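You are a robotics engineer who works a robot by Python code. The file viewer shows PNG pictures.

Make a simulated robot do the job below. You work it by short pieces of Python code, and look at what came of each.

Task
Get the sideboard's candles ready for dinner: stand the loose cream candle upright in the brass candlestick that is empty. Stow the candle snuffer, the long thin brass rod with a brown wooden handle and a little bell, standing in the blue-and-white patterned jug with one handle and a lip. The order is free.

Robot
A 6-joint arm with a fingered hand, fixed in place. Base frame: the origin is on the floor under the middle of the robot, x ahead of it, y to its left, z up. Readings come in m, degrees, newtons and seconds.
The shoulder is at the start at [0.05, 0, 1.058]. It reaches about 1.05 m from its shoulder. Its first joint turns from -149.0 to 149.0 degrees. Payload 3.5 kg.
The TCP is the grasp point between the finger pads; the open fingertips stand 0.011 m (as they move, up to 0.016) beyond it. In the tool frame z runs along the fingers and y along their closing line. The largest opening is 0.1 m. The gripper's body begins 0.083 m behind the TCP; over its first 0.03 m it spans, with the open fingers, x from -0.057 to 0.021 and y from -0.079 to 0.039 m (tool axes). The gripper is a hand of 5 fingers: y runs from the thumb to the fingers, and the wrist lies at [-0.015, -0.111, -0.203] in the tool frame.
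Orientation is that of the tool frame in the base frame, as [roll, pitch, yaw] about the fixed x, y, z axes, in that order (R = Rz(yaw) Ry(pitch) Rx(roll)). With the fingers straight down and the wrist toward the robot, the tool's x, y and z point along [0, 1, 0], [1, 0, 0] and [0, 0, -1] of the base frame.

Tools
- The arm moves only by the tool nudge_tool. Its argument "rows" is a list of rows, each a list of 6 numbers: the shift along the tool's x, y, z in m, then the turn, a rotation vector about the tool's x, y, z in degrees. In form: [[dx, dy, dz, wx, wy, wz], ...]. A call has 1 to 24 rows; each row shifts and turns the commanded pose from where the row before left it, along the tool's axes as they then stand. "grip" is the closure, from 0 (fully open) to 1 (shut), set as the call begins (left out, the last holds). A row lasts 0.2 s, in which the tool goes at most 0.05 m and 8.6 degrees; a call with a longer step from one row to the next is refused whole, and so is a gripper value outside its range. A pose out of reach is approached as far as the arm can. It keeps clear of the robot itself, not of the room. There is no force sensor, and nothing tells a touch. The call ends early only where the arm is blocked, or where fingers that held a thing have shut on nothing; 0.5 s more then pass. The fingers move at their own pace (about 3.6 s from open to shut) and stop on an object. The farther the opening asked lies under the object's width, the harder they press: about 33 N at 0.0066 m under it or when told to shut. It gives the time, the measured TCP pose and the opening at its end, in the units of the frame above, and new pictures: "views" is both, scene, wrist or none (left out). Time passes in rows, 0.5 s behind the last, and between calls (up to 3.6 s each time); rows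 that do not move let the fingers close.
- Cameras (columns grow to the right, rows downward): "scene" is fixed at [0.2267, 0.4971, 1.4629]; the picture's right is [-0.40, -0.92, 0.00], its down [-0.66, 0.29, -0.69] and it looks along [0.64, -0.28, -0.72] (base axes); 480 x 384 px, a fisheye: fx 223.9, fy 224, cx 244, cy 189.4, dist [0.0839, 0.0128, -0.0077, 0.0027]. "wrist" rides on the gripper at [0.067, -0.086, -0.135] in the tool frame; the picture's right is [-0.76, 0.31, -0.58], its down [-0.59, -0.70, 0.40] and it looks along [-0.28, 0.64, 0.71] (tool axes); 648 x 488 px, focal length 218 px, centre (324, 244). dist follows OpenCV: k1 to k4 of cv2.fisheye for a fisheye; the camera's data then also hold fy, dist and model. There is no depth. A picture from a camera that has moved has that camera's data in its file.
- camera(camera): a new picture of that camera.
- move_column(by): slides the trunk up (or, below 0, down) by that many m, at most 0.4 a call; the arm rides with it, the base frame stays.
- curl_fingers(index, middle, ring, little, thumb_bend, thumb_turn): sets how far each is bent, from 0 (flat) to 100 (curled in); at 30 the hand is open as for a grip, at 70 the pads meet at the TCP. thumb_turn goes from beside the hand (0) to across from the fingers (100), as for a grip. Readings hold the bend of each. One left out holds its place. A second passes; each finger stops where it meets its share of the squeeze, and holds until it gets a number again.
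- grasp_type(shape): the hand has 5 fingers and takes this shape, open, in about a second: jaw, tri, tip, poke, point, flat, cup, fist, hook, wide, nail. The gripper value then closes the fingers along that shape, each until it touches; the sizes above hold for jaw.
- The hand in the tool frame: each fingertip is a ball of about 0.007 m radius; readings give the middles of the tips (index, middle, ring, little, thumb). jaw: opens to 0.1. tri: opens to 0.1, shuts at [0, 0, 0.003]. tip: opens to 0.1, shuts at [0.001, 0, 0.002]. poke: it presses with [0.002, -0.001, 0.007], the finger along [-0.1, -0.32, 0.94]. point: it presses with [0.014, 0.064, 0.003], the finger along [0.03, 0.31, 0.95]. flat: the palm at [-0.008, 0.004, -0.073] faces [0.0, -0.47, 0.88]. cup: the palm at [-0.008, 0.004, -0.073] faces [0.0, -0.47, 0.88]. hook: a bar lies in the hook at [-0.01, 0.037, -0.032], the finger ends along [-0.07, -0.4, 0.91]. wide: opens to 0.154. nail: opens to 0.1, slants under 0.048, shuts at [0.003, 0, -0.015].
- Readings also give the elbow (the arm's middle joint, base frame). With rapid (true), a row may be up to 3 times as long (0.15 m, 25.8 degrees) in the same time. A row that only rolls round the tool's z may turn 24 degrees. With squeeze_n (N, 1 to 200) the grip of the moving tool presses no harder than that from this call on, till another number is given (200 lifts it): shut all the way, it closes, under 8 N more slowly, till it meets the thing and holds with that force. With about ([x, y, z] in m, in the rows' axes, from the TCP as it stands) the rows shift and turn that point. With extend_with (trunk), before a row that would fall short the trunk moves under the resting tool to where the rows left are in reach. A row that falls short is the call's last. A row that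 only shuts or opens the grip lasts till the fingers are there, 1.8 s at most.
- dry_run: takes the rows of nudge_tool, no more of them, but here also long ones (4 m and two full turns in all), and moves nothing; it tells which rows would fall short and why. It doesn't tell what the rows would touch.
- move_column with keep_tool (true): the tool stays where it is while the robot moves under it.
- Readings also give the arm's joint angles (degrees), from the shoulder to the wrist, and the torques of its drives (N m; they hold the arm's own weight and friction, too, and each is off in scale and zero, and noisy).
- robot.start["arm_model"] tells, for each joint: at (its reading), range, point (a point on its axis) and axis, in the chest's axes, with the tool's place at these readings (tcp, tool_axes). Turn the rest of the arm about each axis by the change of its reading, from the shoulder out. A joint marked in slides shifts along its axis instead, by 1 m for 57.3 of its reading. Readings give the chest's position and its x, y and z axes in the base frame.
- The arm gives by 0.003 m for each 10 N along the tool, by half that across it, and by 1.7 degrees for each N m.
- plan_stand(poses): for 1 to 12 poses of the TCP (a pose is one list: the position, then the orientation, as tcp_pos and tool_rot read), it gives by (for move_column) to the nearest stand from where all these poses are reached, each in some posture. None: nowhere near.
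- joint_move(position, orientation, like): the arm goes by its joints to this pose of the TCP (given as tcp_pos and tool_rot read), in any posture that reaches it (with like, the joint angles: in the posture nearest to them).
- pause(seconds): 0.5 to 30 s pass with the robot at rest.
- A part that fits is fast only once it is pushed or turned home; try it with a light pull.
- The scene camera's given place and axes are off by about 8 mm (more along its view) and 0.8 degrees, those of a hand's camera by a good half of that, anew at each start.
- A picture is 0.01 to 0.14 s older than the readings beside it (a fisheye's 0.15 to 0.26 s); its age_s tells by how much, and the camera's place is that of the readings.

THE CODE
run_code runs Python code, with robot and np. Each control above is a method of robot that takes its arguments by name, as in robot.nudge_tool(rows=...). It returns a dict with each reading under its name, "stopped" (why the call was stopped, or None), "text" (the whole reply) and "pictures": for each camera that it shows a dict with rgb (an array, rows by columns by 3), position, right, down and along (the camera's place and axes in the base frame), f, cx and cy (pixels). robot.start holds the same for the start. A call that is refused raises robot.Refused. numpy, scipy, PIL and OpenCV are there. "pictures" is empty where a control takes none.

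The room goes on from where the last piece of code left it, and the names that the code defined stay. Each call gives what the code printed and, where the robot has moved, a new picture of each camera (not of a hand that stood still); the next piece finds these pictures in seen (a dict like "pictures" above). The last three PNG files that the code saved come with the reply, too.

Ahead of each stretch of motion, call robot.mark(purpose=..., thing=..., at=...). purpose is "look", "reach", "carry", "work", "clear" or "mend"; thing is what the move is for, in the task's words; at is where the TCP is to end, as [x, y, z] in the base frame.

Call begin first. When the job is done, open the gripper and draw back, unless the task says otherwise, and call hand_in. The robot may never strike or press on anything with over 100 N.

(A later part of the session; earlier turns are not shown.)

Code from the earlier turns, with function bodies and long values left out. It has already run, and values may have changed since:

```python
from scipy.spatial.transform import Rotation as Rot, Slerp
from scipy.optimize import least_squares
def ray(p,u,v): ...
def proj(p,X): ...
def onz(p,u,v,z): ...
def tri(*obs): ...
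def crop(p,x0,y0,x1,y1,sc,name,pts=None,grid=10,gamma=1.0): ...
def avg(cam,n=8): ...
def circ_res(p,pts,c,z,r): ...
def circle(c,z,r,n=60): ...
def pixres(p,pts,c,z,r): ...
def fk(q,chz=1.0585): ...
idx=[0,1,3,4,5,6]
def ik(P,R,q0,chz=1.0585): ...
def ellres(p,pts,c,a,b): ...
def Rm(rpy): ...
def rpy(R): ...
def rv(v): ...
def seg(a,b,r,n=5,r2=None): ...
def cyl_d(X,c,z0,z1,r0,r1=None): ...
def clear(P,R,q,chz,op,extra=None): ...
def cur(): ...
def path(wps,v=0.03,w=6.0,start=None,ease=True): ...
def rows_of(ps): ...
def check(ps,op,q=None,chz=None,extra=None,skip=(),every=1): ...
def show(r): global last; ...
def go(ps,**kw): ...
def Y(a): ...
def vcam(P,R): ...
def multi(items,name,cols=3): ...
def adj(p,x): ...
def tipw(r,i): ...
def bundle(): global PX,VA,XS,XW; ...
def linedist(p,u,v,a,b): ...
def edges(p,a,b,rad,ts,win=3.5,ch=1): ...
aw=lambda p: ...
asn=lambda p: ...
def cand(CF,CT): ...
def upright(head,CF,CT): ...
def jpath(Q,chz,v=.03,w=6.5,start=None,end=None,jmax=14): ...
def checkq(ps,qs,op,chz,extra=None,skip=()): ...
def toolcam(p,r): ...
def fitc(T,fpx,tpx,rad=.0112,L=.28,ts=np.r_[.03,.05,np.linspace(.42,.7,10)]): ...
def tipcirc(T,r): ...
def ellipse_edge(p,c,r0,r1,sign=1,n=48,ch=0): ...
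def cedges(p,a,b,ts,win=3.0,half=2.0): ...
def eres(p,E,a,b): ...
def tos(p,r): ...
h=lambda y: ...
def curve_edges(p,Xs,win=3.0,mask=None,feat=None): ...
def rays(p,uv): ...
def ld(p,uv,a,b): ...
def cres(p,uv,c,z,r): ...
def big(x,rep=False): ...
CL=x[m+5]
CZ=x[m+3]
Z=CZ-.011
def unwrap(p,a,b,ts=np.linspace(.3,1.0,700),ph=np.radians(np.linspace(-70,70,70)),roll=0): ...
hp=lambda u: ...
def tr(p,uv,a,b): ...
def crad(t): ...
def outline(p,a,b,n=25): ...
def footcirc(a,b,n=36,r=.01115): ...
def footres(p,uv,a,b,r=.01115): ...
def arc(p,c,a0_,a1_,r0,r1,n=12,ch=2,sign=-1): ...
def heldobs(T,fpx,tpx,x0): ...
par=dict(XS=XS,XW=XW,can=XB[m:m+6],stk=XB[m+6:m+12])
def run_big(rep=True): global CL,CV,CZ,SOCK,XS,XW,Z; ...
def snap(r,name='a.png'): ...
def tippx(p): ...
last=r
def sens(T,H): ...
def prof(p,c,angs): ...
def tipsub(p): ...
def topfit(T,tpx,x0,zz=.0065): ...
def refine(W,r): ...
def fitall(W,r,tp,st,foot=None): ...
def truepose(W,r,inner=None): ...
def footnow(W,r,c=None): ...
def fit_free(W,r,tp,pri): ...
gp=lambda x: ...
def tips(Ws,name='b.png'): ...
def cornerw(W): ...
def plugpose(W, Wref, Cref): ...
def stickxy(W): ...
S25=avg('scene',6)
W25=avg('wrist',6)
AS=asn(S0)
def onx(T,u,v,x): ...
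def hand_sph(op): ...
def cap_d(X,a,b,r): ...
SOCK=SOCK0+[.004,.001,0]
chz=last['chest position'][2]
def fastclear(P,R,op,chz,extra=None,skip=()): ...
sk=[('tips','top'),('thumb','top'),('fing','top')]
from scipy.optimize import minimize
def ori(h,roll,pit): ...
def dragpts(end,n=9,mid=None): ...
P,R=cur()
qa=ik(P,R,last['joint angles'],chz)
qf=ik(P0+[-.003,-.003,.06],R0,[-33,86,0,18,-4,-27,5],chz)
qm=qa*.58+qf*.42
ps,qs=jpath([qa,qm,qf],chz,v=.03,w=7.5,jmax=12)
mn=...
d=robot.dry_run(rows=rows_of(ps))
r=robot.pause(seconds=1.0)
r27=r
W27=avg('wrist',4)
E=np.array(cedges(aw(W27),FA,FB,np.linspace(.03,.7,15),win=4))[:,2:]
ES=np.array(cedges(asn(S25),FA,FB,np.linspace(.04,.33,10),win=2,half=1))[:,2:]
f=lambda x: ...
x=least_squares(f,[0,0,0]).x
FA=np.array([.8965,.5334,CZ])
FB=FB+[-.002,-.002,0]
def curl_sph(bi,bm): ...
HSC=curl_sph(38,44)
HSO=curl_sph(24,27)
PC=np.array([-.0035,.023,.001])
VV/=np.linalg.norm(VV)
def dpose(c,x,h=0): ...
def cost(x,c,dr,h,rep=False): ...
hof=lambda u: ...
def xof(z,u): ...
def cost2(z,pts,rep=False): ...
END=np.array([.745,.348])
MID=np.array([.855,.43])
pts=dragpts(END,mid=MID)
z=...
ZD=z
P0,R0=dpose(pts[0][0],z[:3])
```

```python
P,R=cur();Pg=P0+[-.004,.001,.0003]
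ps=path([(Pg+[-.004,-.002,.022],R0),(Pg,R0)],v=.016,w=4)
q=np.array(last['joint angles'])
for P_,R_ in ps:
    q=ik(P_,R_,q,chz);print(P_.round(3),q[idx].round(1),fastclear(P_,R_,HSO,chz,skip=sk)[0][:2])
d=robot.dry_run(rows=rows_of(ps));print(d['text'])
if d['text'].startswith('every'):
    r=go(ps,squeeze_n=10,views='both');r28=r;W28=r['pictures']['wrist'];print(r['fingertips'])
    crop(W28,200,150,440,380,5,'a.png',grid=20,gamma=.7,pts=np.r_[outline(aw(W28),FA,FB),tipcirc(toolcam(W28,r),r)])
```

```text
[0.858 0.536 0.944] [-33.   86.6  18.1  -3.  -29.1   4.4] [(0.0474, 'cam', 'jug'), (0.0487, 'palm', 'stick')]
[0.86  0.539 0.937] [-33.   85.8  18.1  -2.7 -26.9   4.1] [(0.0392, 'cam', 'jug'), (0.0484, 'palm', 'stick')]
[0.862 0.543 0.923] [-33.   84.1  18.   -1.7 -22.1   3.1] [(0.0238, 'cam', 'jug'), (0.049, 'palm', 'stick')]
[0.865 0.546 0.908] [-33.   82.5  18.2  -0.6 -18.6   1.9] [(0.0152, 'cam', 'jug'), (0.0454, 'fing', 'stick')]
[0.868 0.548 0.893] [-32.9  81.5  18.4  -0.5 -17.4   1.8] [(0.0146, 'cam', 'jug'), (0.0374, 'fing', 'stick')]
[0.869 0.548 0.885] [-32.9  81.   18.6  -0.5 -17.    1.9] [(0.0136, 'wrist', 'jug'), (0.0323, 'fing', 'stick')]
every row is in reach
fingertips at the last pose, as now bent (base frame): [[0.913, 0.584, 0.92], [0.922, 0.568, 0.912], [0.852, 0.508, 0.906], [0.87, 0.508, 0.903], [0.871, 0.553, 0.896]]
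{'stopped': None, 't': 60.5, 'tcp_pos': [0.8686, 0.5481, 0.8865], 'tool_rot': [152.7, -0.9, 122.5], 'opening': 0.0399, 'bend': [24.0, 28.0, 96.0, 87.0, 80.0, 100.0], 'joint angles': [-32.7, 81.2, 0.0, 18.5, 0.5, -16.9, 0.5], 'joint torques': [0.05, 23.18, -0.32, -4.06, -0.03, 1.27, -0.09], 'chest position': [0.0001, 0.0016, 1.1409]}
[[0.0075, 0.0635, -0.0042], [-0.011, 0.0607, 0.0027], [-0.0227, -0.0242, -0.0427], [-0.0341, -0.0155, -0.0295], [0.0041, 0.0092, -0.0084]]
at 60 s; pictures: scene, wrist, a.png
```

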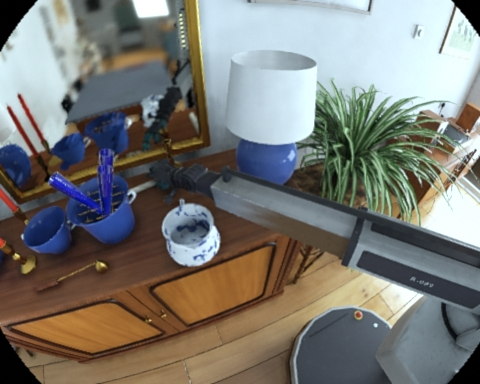

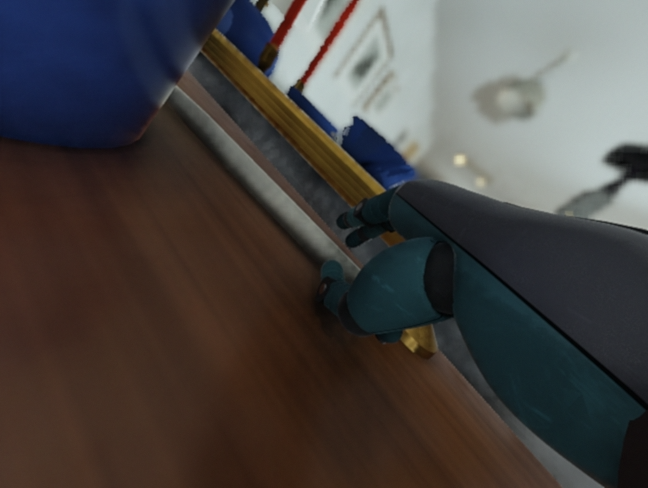

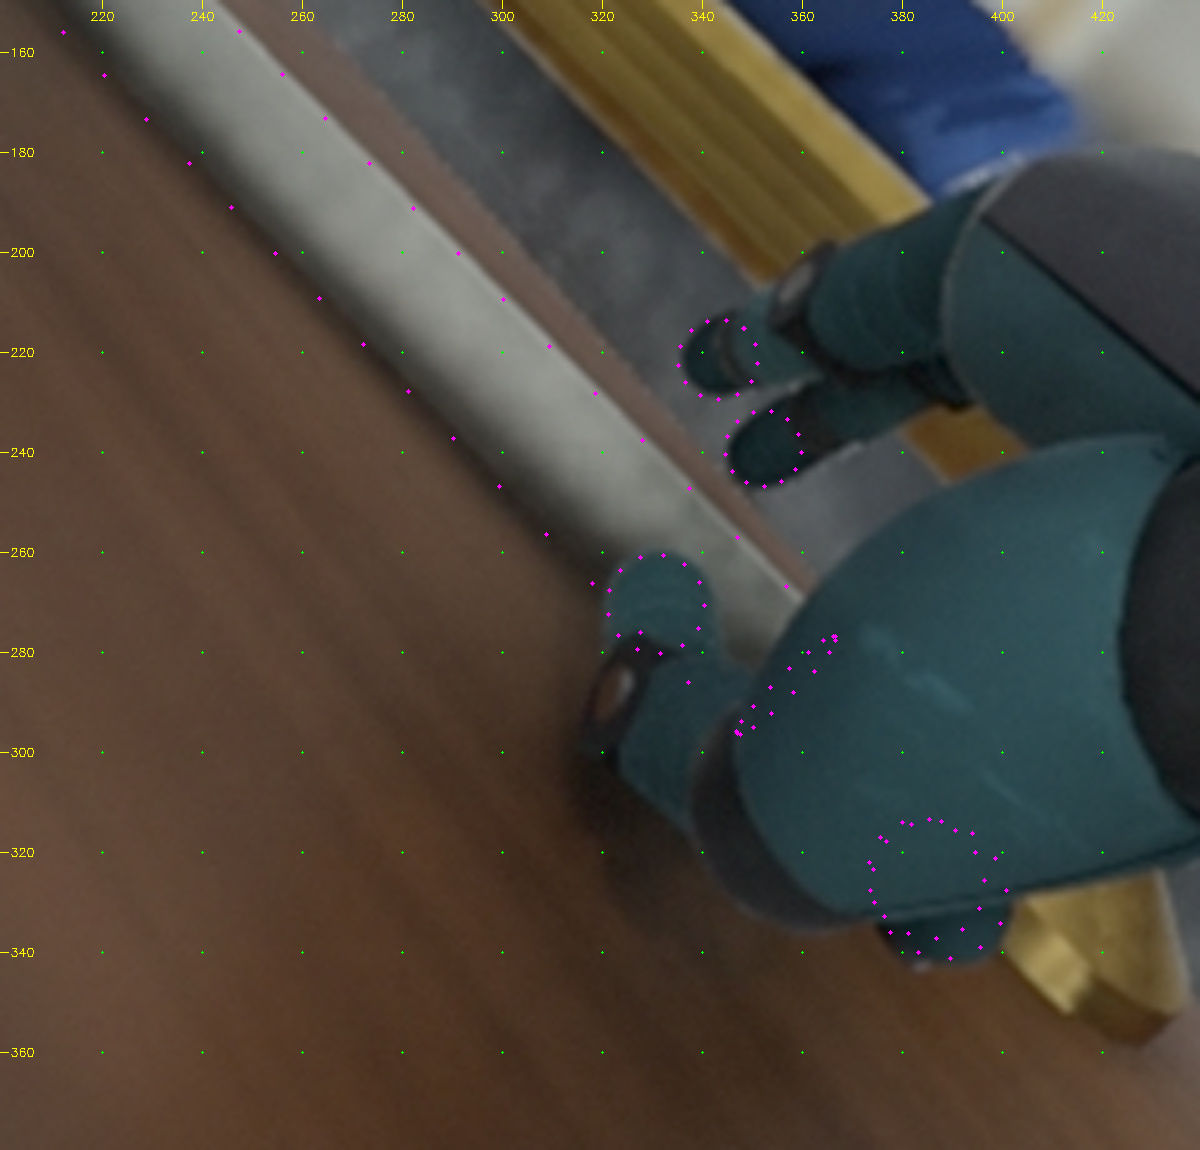

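```python
P,R=cur();go([(P,R),(P+[0,0,-.002],R)])
r=robot.curl_fingers(index=41,middle=51);show(r);print(r['fingertips'])
r=robot.pause(seconds=.8);show(r);print(r['fingertips']);r29=r;W29=avg('wrist',3)
P,R=cur()
for t in r['fingertips']: print(P+R@np.array(t))
crop(W29,200,150,440,380,5,'a.png',grid=20,gamma=.7,pts=np.r_[outline(aw(W29),FA,FB),tipcirc(toolcam(W29,r),r)])
```

```text
{'stopped': None, 't': 61.2, 'tcp_pos': [0.8694, 0.5486, 0.8848], 'tool_rot': [152.7, -0.9, 122.5], 'opening': 0.0398, 'bend': [24.0, 28.0, 98.0, 88.0, 80.0, 100.0], 'joint angles': [-32.7, 81.1, 0.0, 18.5, 0.6, -16.8, 0.4], 'joint torques': [-0.27, 24.09, -0.01, -5.0, -0.07, 1.18, -0.15], 'chest position': [0.0001, 0.0016, 1.1409]}
{'stopped': None, 't': 62.5, 'tcp_pos': [0.8694, 0.5486, 0.8849], 'tool_rot': [152.7, -0.9, 122.5], 'opening': 0.0274, 'bend': [36.0, 46.0, 100.0, 91.0, 78.0, 100.0], 'joint angles': [-32.7, 81.1, 0.0, 18.5, 0.6, -16.8, 0.4], 'joint torques': [-0.34, 23.9, -0.12, -4.48, 0.06, 1.13, -0.17], 'chest position': [0.0001, 0.0016, 1.1409]}
[[0.0077, 0.0501, 0.0014], [-0.0122, 0.038, 0.0052], [-0.0232, -0.0218, -0.0513], [-0.0319, -0.0203, -0.0376], [0.0031, 0.0077, -0.0066]]
{'stopped': None, 't': 63.3, 'tcp_pos': [0.8694, 0.5486, 0.8852], 'tool_rot': [152.7, -0.9, 122.5], 'opening': 0.023, 'bend': [41.0, 49.0, 100.0, 93.0, 80.0, 100.0], 'joint angles': [-32.7, 81.1, 0.0, 18.5, 0.5, -16.8, 0.5], 'joint torques': [-0.56, 21.93, -0.43, -5.35, -0.1, 0.76, -0.16], 'chest position': [0.0, 0.0016, 1.1409]}
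[[0.0056, 0.0427, 0.0031], [-0.0108, 0.033, 0.0048], [-0.0232, -0.0218, -0.0513], [-0.0321, -0.0197, -0.041], [0.0025, 0.0052, -0.0053]]
[0.8997 0.5743 0.9021]
[0.9019 0.5563 0.8959]
[0.846  0.5055 0.9204]
[0.8563 0.5017 0.9121]
[0.87   0.5518 0.8923]
at 63 s; pictures: scene, wrist, a.png
```

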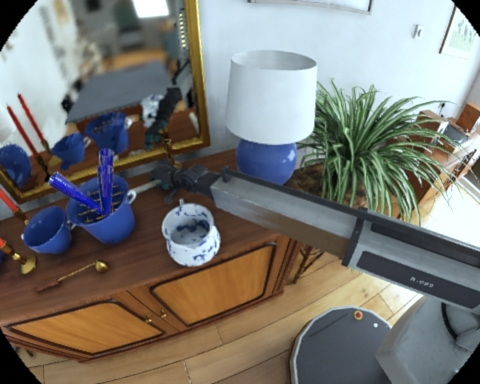

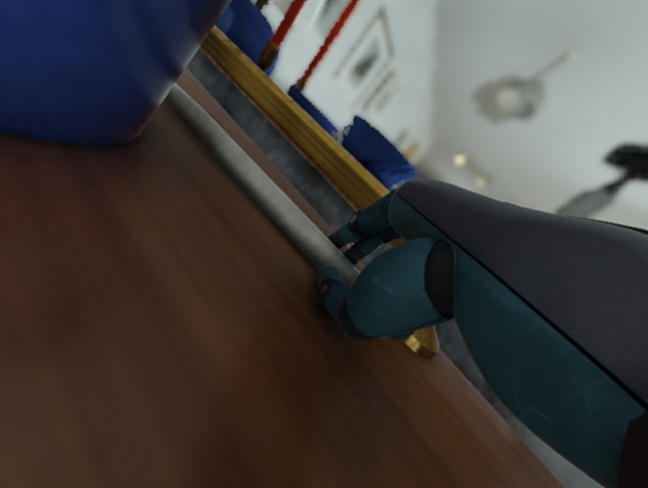

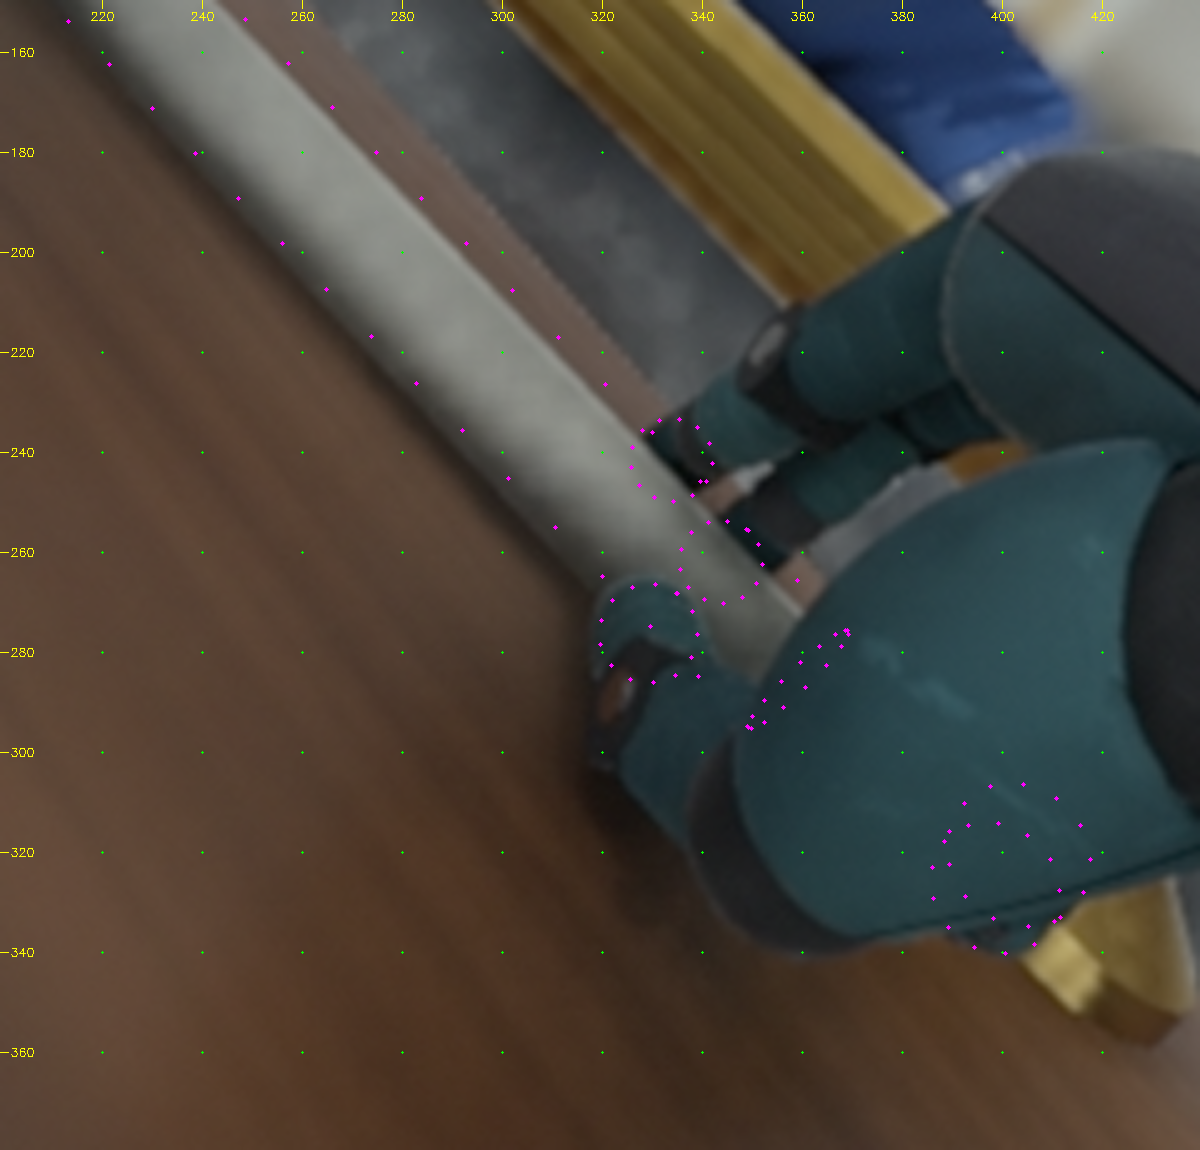

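```python
PC=np.array([-.004,.019,0.]);P,R=cur();c0=P+R@PC;sh=c0-(FA+(FB-FA)/CL*.022);sh[2]=0;FA=FA+sh;FB=FB+sh*.5
HSC=curl_sph(41,49);HSC['tips'][3:,2]-=.003
hof=lambda u:.022*min(1,u*3.5)-.016*max(0,(u-.75)/.25)
pts=dragpts(END,mid=MID)
x0=np.array([32.5,27.3,.9]);print(np.degrees(Rot.from_matrix(ori(*x0).T@R).magnitude()))
zz=minimize(lambda y:cost2(np.r_[x0,y],pts),ZD[3:],method='Powell',options=dict(xtol=.05,ftol=.01,maxfev=500)).x;z=np.r_[x0,zz];cost2(z,pts,True)
c0=pts[0][0];us=np.r_[0,np.cumsum(np.r_[.3,.7,np.ones(16),.7,.3])];us/=us[-1]
ps=[dpose((1-u)**2*c0+2*u*(1-u)*MID+u*u*END,xof(z,u),hof(u)) for u in us];ps[0]=(P,R)
d=robot.dry_run(rows=rows_of(ps));print(d['text'])
mn=min(fastclear(P_,R_,HSC,chz,skip=sk)[0][0][0] for P_,R_ in ps);print(mn)
if d['text'].startswith('every') and mn>.012:
    r=go(ps,views='both');r30=r;print(r['fingertips']);W30=avg('wrist',4);S30=avg('scene',3)
```

```text
0.424778271094788
[0.886 0.554] 99 [32. 27.  1.] L 0.804 dev 1 el 3 {'thumb': 0.0026, 'tips': 0.006, 'fing': 0.0071} [(0.0135, 'cam', 'jug'), (0.0324, 'fing', 'stick'), (0.0588, 'palm', 'top')]
[0.877 0.524] 95 [27. 16. -1.] L 0.801 dev -1 el -7 {'thumb': 0.0151, 'tips': 0.0129, 'fing': 0.0254} [(0.0244, 'cam', 'jug'), (0.0298, 'tips', 'stick'), (0.0523, 'cam', 'pot')]
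[0.866 0.495] 91 [22.  7. -3.] L 0.804 dev -4 el -14 {'thumb': 0.0266, 'tips': 0.0203, 'fing': 0.0336} [(0.0299, 'tips', 'stick'), (0.0445, 'cam', 'jug'), (0.0583, 'cam', 'pot')]
[0.852 0.467] 87 [18. -1. -4.] L 0.805 dev -6 el -21 {'thumb': 0.0308, 'tips': 0.0213, 'fing': 0.034} [(0.039, 'tips', 'stick'), (0.0568, 'cam', 'jug'), (0.0611, 'boom', 'shade')]
[0.835 0.441] 83 [14. -7. -5.] L 0.801 dev -7 el -25 {'thumb': 0.0318, 'tips': 0.0194, 'fing': 0.0312} [(0.055, 'boom', 'shade'), (0.056, 'fing', 'stick'), (0.0618, 'cam', 'jug')]
[0.816 0.415] 78 [ 10. -10.  -6.] L 0.789 dev -8 el -28 {'thumb': 0.0324, 'tips': 0.0177, 'fing': 0.0293} [(0.0492, 'boom', 'shade'), (0.0628, 'cam', 'jug'), (0.0793, 'fing', 'stick')]
[0.795 0.392] 74 [  6. -12.  -7.] L 0.768 dev -7 el -29 {'thumb': 0.0326, 'tips': 0.0168, 'fing': 0.0283} [(0.0444, 'boom', 'shade'), (0.0622, 'cam', 'jug'), (0.0789, 'palm', 'lamp')]
[0.771 0.369] 69 [  3. -12.  -7.] L 0.739 dev -6 el -29 {'thumb': 0.0246, 'tips': 0.0088, 'fing': 0.0202} [(0.035, 'wrist', 'shade'), (0.0484, 'cam', 'jug'), (0.0514, 'fing', 'lamp')]
[0.745 0.348] 64 [  1. -10.  -7.] L 0.703 dev -3 el -28 {'thumb': 0.0162, 'tips': 0.0016, 'fing': 0.0131} [(0.0264, 'fing', 'lamp'), (0.0292, 'cam', 'jug'), (0.0328, 'wrist', 'shade')]
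every row is in reach
fingertips at the last pose, as now bent (base frame): [[0.767, 0.358, 0.893], [0.758, 0.341, 0.895], [0.714, 0.335, 0.961], [0.714, 0.325, 0.952], [0.733, 0.356, 0.909]]
0.0131
{'stopped': None, 't': 67.7, 'tcp_pos': [0.7269, 0.3505, 0.9063], 'tool_rot': [-169.5, 7.2, 91.6], 'opening': 0.024, 'bend': [42.0, 49.0, 100.0, 93.0, 80.0, 100.0], 'joint angles': [-30.8, 88.8, 0.0, 12.9, -19.7, -69.4, 31.4], 'joint torques': [0.12, 20.57, -0.48, -0.51, -0.42, 0.41, -0.21], 'chest position': [-0.0001, 0.0014, 1.1409]}
[[0.0056, 0.0427, 0.0031], [-0.011, 0.0317, 0.0043], [-0.0232, -0.0218, -0.0513], [-0.0322, -0.0202, -0.0419], [0.0028, 0.0055, -0.0055]]
at 68 s; pictures: scene, wrist
```

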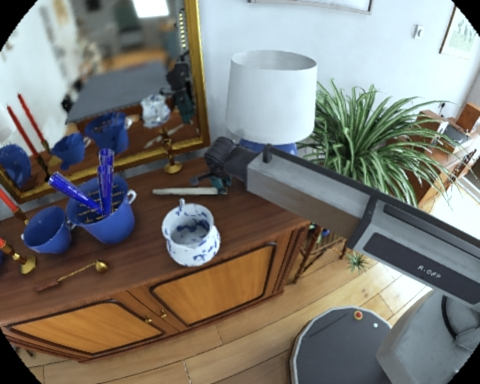

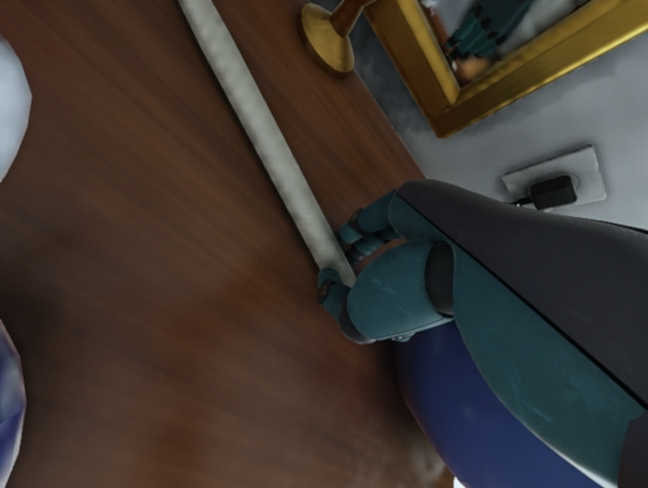

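```python
r=robot.curl_fingers(index=37,middle=44,thumb_bend=73);show(r);print(r['fingertips']);r31=r
W31=avg('wrist',4);S31=avg('scene',3)
def lying(W,S,a,b,ts,tipS):
    b=onz(AS,*tipS,CZ);a=b+(a-b)/np.linalg.norm(a-b)*CL
    for win in(9,3):
        E=np.array(cedges(aw(W),a,b,ts,win=win))[:,2:]
        def f(x):
            A_=np.r_[x[:2],CZ];B_=A_+CL*np.array([np.cos(x[2]),np.sin(x[2]),0]);t,rr=tr(aw(W),E,A_,B_);return np.r_[(rr-crad(t))/.001,(proj(AS,B_)[0]-tipS)/.5]
        x=least_squares(f,np.r_[a[:2],np.arctan2(*(b-a)[1::-1])],loss='soft_l1').x;a=np.r_[x[:2],CZ];b=a+CL*np.array([np.cos(x[2]),np.sin(x[2]),0])
    print(a,b,np.degrees(x[2]),f(x).round(1));return a,b,np.degrees(x[2])
FA,FB,DR=lying(W31,S31,np.array([.735,.328,CZ]),None,np.linspace(.2,.85,14),(152.5,191.3))
crop(W31,120,0,440,330,3.5,'a.png',grid=20,gamma=.7,pts=outline(aw(W31),FA,FB));crop(S31,140,160,240,215,12,'b.png',pts=outline(AS,FA,FB),gamma=.8)
```

```text
{'stopped': None, 't': 69.0, 'tcp_pos': [0.7257, 0.3512, 0.9058], 'tool_rot': [-169.6, 6.8, 91.6], 'opening': 0.0323, 'bend': [40.0, 44.0, 100.0, 95.0, 75.0, 100.0], 'joint angles': [-30.8, 88.8, 0.0, 12.8, -19.5, -69.0, 31.5], 'joint torques': [-0.02, 20.57, -0.02, -0.31, -0.49, 0.48, -0.15], 'chest position': [-0.0001, 0.0014, 1.1409]}
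[[0.0061, 0.0459, 0.0032], [-0.0107, 0.0401, 0.0039], [-0.0233, -0.0215, -0.0529], [-0.0328, -0.0205, -0.045], [0.0019, -0.0015, -0.0002]]
[0.7293 0.3233 0.8946] [0.8393 0.5768 0.8946] 66.55222699328422 [-0.1 -0.1 -0.2 -0.2 -0.2 -0.1 -0.2 -0.2 -0.1 -0.1 -0.2 -0.2 -0.1 -0.2 -0.2 -0.2 -0.1 -0.3 -0.1 -0.3 -0.2 -0.2  0.1 -0.   0.2  0.   0.1 -0.   2.8]
at 69 s; pictures: scene, wrist, a.png, b.png
```

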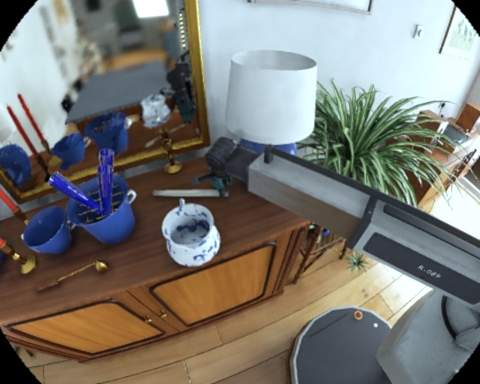

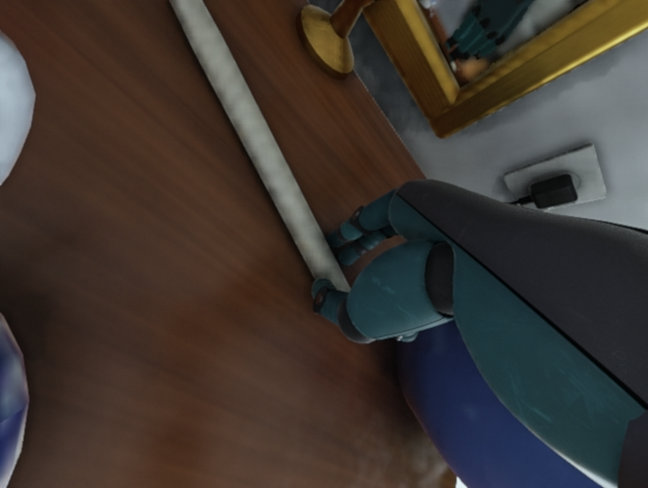

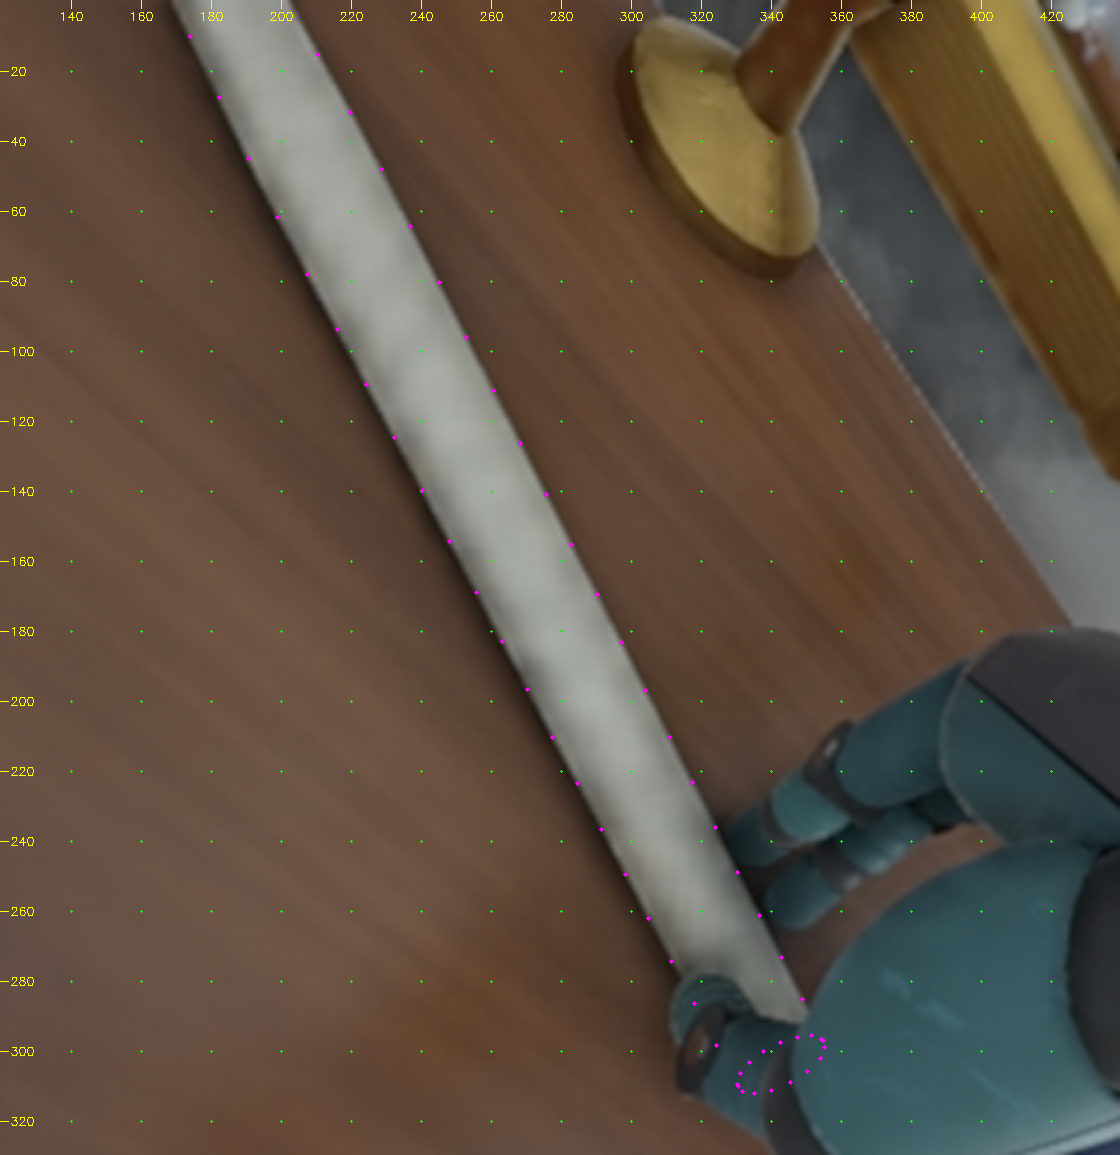

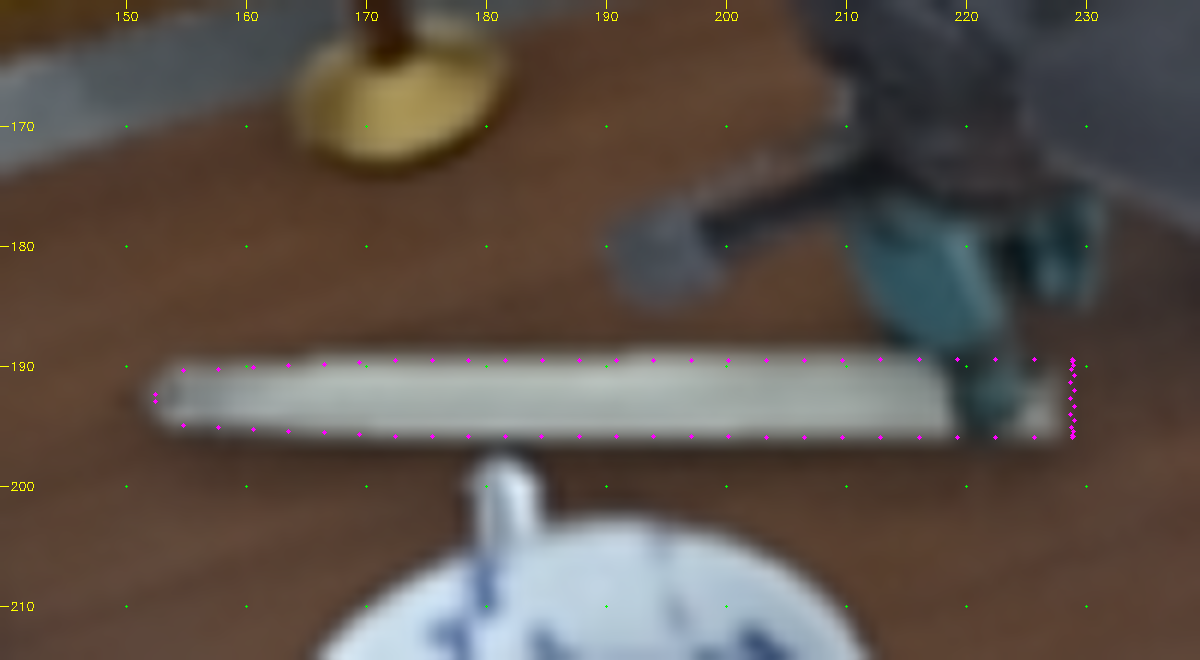

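```python
ax=(FB-FA)/CL;FA=FA+ax*.004;FB=FB+ax*.004
RG=Y(DR+13);PG=FA+ax*.136-RG@np.array([0,.002,0]);PG[2]=.896;print(PG,fastclear(PG,RG,.05,chz,skip=sk))
P,R=cur()
ps=path([(P+[.001,0,.016],R),(P+[.012,.03,.05],Slerp([0,1],Rot.from_matrix([R,RG]))(.3).as_matrix())],v=.014)
ps2=path([((ps[-1][0]+PG+[0,0,.06])/2,Slerp([0,1],Rot.from_matrix([R,RG]))(.75).as_matrix()),(PG+[0,0,.035],RG)],v=.009,start=ps[-1])
q=np.array(last['joint angles']);mn=1
for P_,R_ in (ps+ps2)[::2]:
    q=ik(P_,R_,q,chz);c=fastclear(P_,R_,.05,chz,skip=sk)[0];mn=min(mn,c[0][0]);print(P_.round(3),q[idx].round(1),c[:2])
d=robot.dry_run(rows=rows_of(ps+ps2[1:]));print(d['text'])
if d['text'].startswith('every') and mn>.015:
    robot.mark(purpose="mend",thing="loose cream candle",at=PG.round(3).tolist())
    go(ps);r=go(ps2,grip=.5,squeeze_n=25,views='both');r32=r;print(r['fingertips']);W32=avg('wrist',4);S32=avg('scene',3)
    crop(W32,0,0,480,400,2.8,'a.png',grid=20,gamma=.7,pts=outline(aw(W32),FA,FB))
```

```text
[0.783  0.4521 0.896 ] ([(0.0308, 'wrist', 'jug'), (0.0438, 'cam', 'pot'), (0.0724, 'palm', 'top'), (0.0928, 'fing', 'stick'), (0.1097, 'boom', 'shade'), (0.1156, 'fing', 'lamp'), (0.1641, 'fing', 'wall'), (0.3498, 'cam', 'pot2'), (0.4884, 'cam', 'red')], np.float64(0.7719758954212321), np.float64(63.007830250877774))
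[0.726 0.351 0.906] [-30.9  88.7  12.8 -19.5 -69.   31.6] [(0.0246, 'fing', 'lamp'), (0.0314, 'cam', 'jug')]
[0.727 0.351 0.924] [-30.9  90.2  12.8 -19.3 -70.4  31.1] [(0.0257, 'fing', 'lamp'), (0.0338, 'wrist', 'shade')]
[0.732 0.363 0.944] [-31.6  91.7  13.1 -20.3 -70.8  33.7] [(0.0369, 'fing', 'lamp'), (0.0421, 'wrist', 'shade')]
[0.738 0.381 0.956] [-32.8  92.4  13.6 -21.6 -70.8  36.9] [(0.0543, 'tips', 'lamp'), (0.0544, 'wrist', 'shade')]
[0.74  0.385 0.956] [-33.   92.3  13.8 -22.  -70.5  37.8] [(0.0573, 'wrist', 'shade'), (0.0578, 'tips', 'lamp')]
[0.749 0.399 0.956] [-33.8  92.1  14.3 -23.6 -69.3  41.8] [(0.0649, 'thumb', 'jug'), (0.0691, 'wrist', 'shade')]
[0.758 0.413 0.956] [-34.6  91.8  14.8 -25.3 -68.2  45.5] [(0.0538, 'thumb', 'jug'), (0.0806, 'wrist', 'shade')]
[0.766 0.426 0.954] [-35.2  91.5  15.3 -26.6 -67.4  48.4] [(0.045, 'thumb', 'jug'), (0.092, 'wrist', 'shade')]
[0.774 0.438 0.946] [-35.8  90.7  16.  -27.6 -66.5  50.6] [(0.0383, 'thumb', 'jug'), (0.0824, 'cam', 'pot')]
[0.781 0.449 0.934] [-36.3  89.7  16.6 -28.6 -65.5  52.9] [(0.0328, 'thumb', 'jug'), (0.0646, 'cam', 'pot')]
every row is in reach
fingertips at the last pose, as now bent (base frame): [[0.83, 0.45, 0.926], [0.821, 0.435, 0.925], [0.758, 0.434, 0.981], [0.758, 0.424, 0.975], [0.783, 0.455, 0.929]]
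{'stopped': None, 't': 70.7, 'tcp_pos': [0.7379, 0.3823, 0.9546], 'tool_rot': [-173.1, 5.3, 87.6], 'opening': 0.0342, 'bend': [37.0, 44.0, 100.0, 97.0, 73.0, 100.0], 'joint angles': [-32.8, 92.4, 0.0, 13.6, -21.9, -70.9, 37.1], 'joint torques': [-0.7, 20.59, -0.15, 0.89, -0.42, 0.51, -0.15], 'chest position': [-0.0001, 0.0014, 1.1409]}
{'stopped': None, 't': 73.5, 'tcp_pos': [0.7836, 0.4522, 0.9291], 'tool_rot': [-179.8, 0.2, 79.7], 'opening': 0.0497, 'bend': [50.0, 50.0, 50.0, 50.0, 50.0, 100.0], 'joint angles': [-36.2, 89.5, 0.0, 16.7, -28.6, -65.3, 53.0], 'joint torques': [-0.13, 22.5, 0.08, -0.37, -0.61, 0.64, -0.18], 'chest position': [0.0, 0.0016, 1.1409]}
[[0.0067, 0.0315, 0.0037], [-0.0114, 0.0319, 0.004], [-0.0275, 0.0323, -0.0001], [-0.043, 0.0338, -0.0127], [-0.0001, -0.033, 0.0028]]
at 74 s; pictures: scene, wrist, a.png
```

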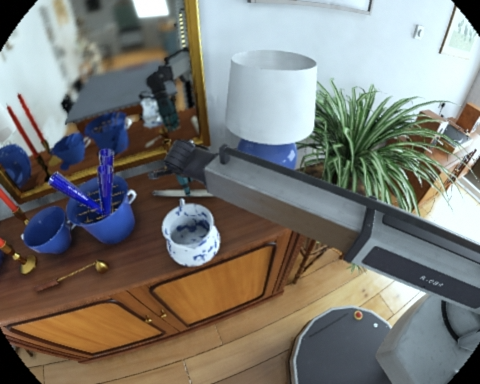

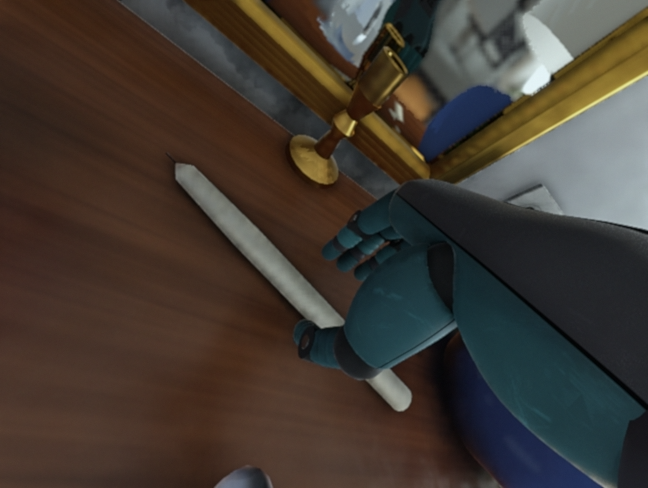

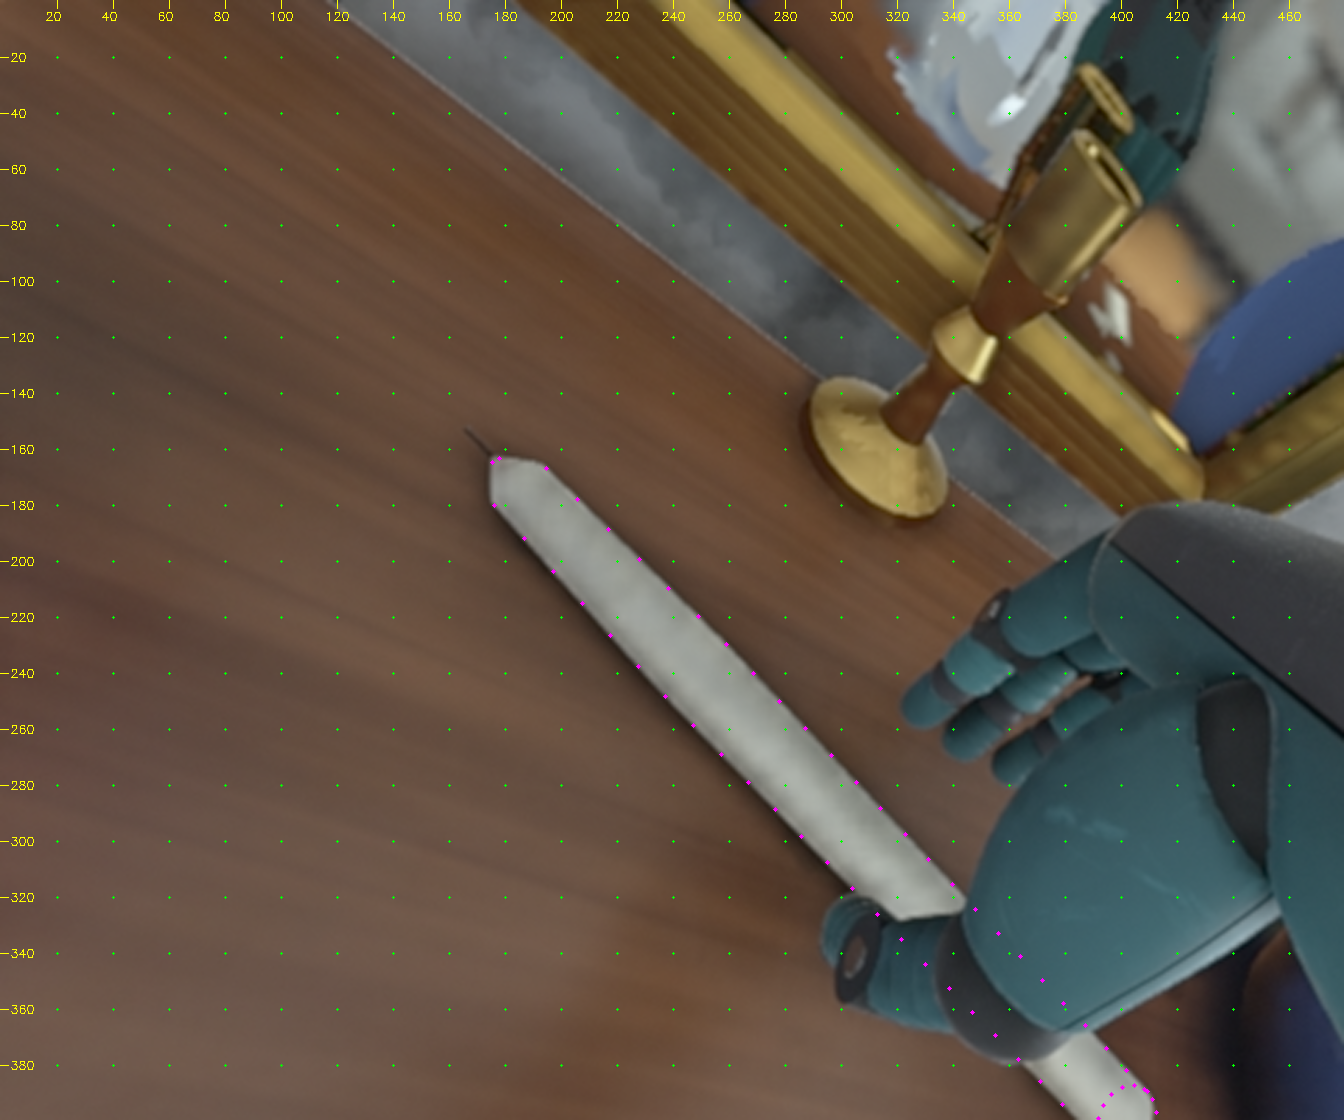

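```python
ps=path([(PG+[0,0,-.0005],RG)],v=.01)
r=go(ps,views='wrist');r33=r;W33=r['pictures']['wrist']
if not r['stopped']:
    r=robot.curl_fingers(index=62,middle=65,ring=68,thumb_bend=70);show(r);print(r['fingertips'])
    r=robot.pause(seconds=.7);show(r);print(r['fingertips']);r34=r;W34=avg('wrist',4)
    multi([(W33,330,290,70,outline(aw(W33),FA,FB)),(W34,330,290,70,np.r_[outline(aw(W34),FA,FB),tipcirc(toolcam(W34,r),r)]),(W32,375,85,45)],'a.png')
```

```text
{'stopped': None, 't': 74.8, 'tcp_pos': [0.7839, 0.4523, 0.8969], 'tool_rot': [179.8, -0.1, 79.3], 'opening': 0.0498, 'bend': [50.0, 50.0, 50.0, 50.0, 50.0, 100.0], 'joint angles': [-36.3, 87.0, 0.0, 16.8, -29.6, -63.0, 55.0], 'joint torques': [0.47, 21.12, -0.22, -1.12, -0.56, 0.43, -0.28], 'chest position': [-0.0002, 0.0015, 1.1409]}
{'stopped': None, 't': 76.0, 'tcp_pos': [0.7834, 0.4519, 0.8976], 'tool_rot': [179.7, -0.1, 79.3], 'opening': 0.0203, 'bend': [63.0, 68.0, 68.0, 50.0, 62.0, 100.0], 'joint angles': [-36.3, 87.0, 0.0, 16.7, -29.7, -62.9, 55.0], 'joint torques': [-1.18, 19.75, -0.22, -1.52, 0.01, 0.16, -0.26], 'chest position': [-0.0002, 0.0013, 1.1409]}
[[0.0059, 0.0173, 0.0035], [-0.0114, 0.0104, 0.0037], [-0.0269, 0.0097, 0.0012], [-0.043, 0.0338, -0.0127], [0.0026, -0.0174, 0.0036]]
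{'stopped': None, 't': 76.7, 'tcp_pos': [0.7836, 0.4533, 0.898], 'tool_rot': [179.8, -0.1, 79.3], 'opening': 0.0203, 'bend': [61.0, 63.0, 68.0, 50.0, 63.0, 100.0], 'joint angles': [-36.3, 87.1, 0.0, 16.7, -29.5, -63.0, 55.0], 'joint torques': [0.19, 19.73, -0.13, -0.72, -0.55, 0.33, -0.19], 'chest position': [-0.0004, 0.0014, 1.1409]}
[[0.006, 0.0178, 0.0041], [-0.0116, 0.0148, 0.0039], [-0.0269, 0.0097, 0.0012], [-0.043, 0.0338, -0.0127], [0.0025, -0.0165, 0.0028]]
at 77 s; pictures: scene, wrist, a.png
```

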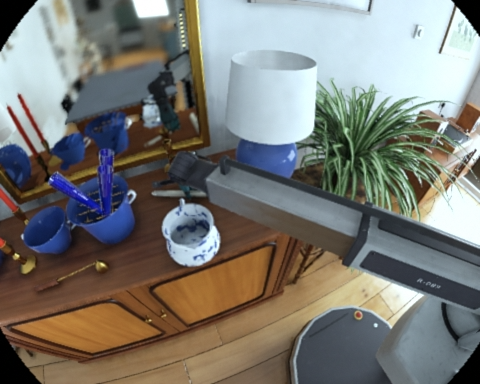

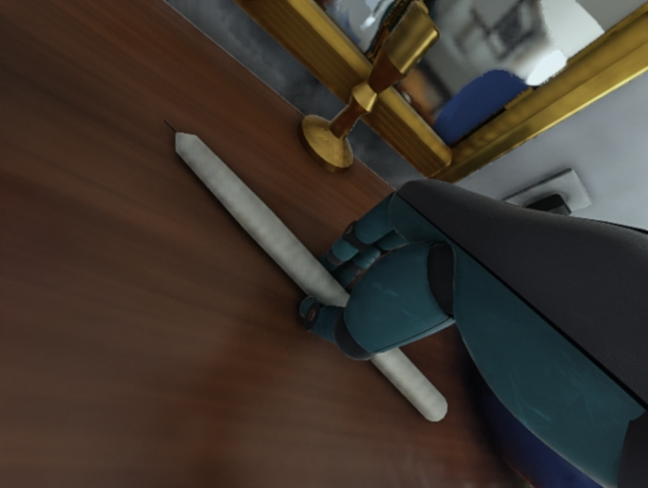

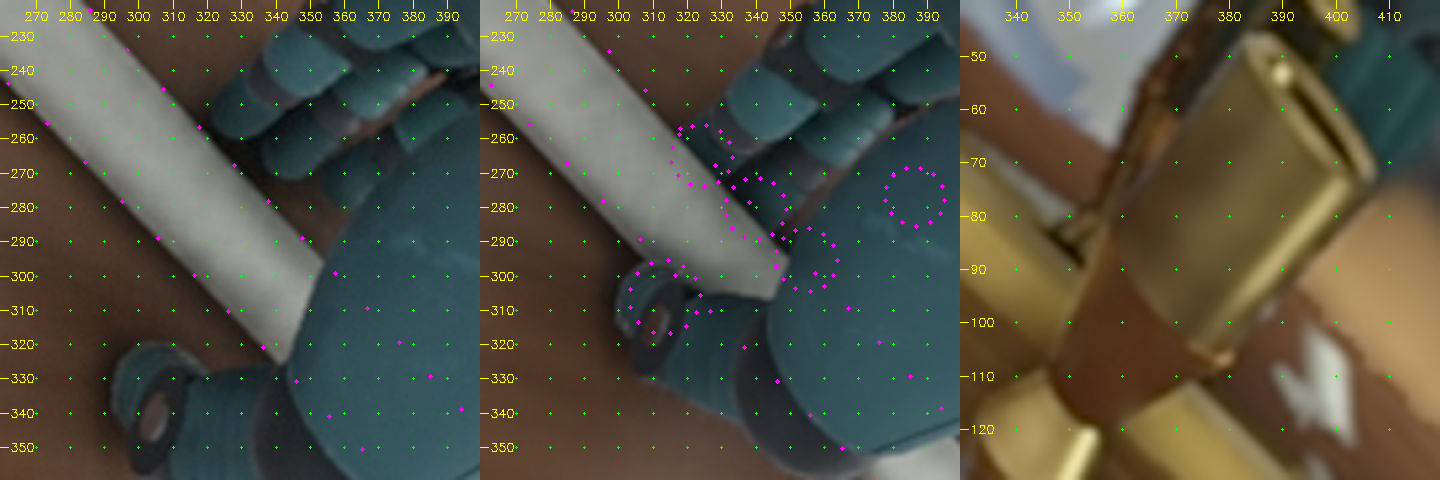

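```python
def stickfit(Ws,xy):
    for win in(5,2):
        obs=[]
        for W in Ws:
            C=aw(W);c=proj(C,[*xy,par['stk'][4]])[0];t=proj(C,[*xy,.95])[0];d=(t-c)/np.linalg.norm(t-c)
            obs.append((C,curve_edges(C,circle(xy,par['stk'][4],par['stk'][5],40),win,lambda u,v:not((np.array([u,v])-c)@d>0 and abs((u-c[0])*d[1]-(v-c[1])*d[0])<18))))
        xy=least_squares(lambda x:np.concatenate([cres(C,F,x,par['stk'][4],par['stk'][5]) for C,F in obs]),xy,loss='soft_l1',f_scale=.5).x
    return xy
for nm,W in(('25',W25),('30',W30),('31',W31),('32',W32),('34',W34)): print(nm,stickfit([W],SOCK[:2]))
print(tri((aw(W32),395.3,60),(aw(W25),383.3,354)))
def wickpx(W,c,h=30):
    x0=max(0,int(c[0])-h-8);y0=max(0,int(c[1])-h-8);g=W['rgb'].astype(float)[y0:y0+2*h,x0:x0+2*h]
    return g,x0,y0
T34=toolcam(W34,r34)
def heldfit(W,r,x0,tpx=None,xfix=None):
    T=toolcam(W,r);x=np.array(x0)
    for win in(6,2.5):
        E=np.array(cedges(T,x[:3],x[3:],np.r_[np.linspace(.02,.2,10),np.linspace(.57,.94,20)],win=win))[:,2:];F=arc(T,proj(T,x[:3])[0],-10,105,5,18)
        def f(x):
            a,b=x[:3],x[3:];t,rr=tr(T,E,a,b);return np.r_[(rr-crad(t))/.001,footres(T,F,a,b)/.0005,(np.linalg.norm(a-b)-CL)/.0002,[] if tpx is None else (proj(T,b)[0]-tpx)/.5,[] if xfix is None else xfix(a,b)]
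        x=least_squares(f,x,loss='soft_l1').x
    return x
P,R=cur();xi=np.r_[R.T@(FA-P),R.T@(FB-P)];print(xi)
multi([(W34,178,133,15),(W34,435,410,20)],'a.png',2)
x=heldfit(W34,r34,xi+[0,-.005,0,0,0,0],np.array([176.5,131.5]));print(x,P+R@x[:3],P+R@x[3:])
```

```text
25 [0.9532 0.4786]
30 [0.9548 0.4802]
31 [0.9544 0.4783]
32 [0.9557 0.4795]
34 [0.9567 0.4803]
(array([0.9527, 0.4798, 1.0152]), [0.0015, 0.0015])
[-0.134  -0.0283  0.0031  0.1356  0.0326  0.0038]
[-0.1308 -0.0311  0.003   0.1385  0.0315  0.0035] [0.7288 0.3306 0.8947] [0.8402 0.5835 0.8948]
at 77 s; pictures: a.png
```

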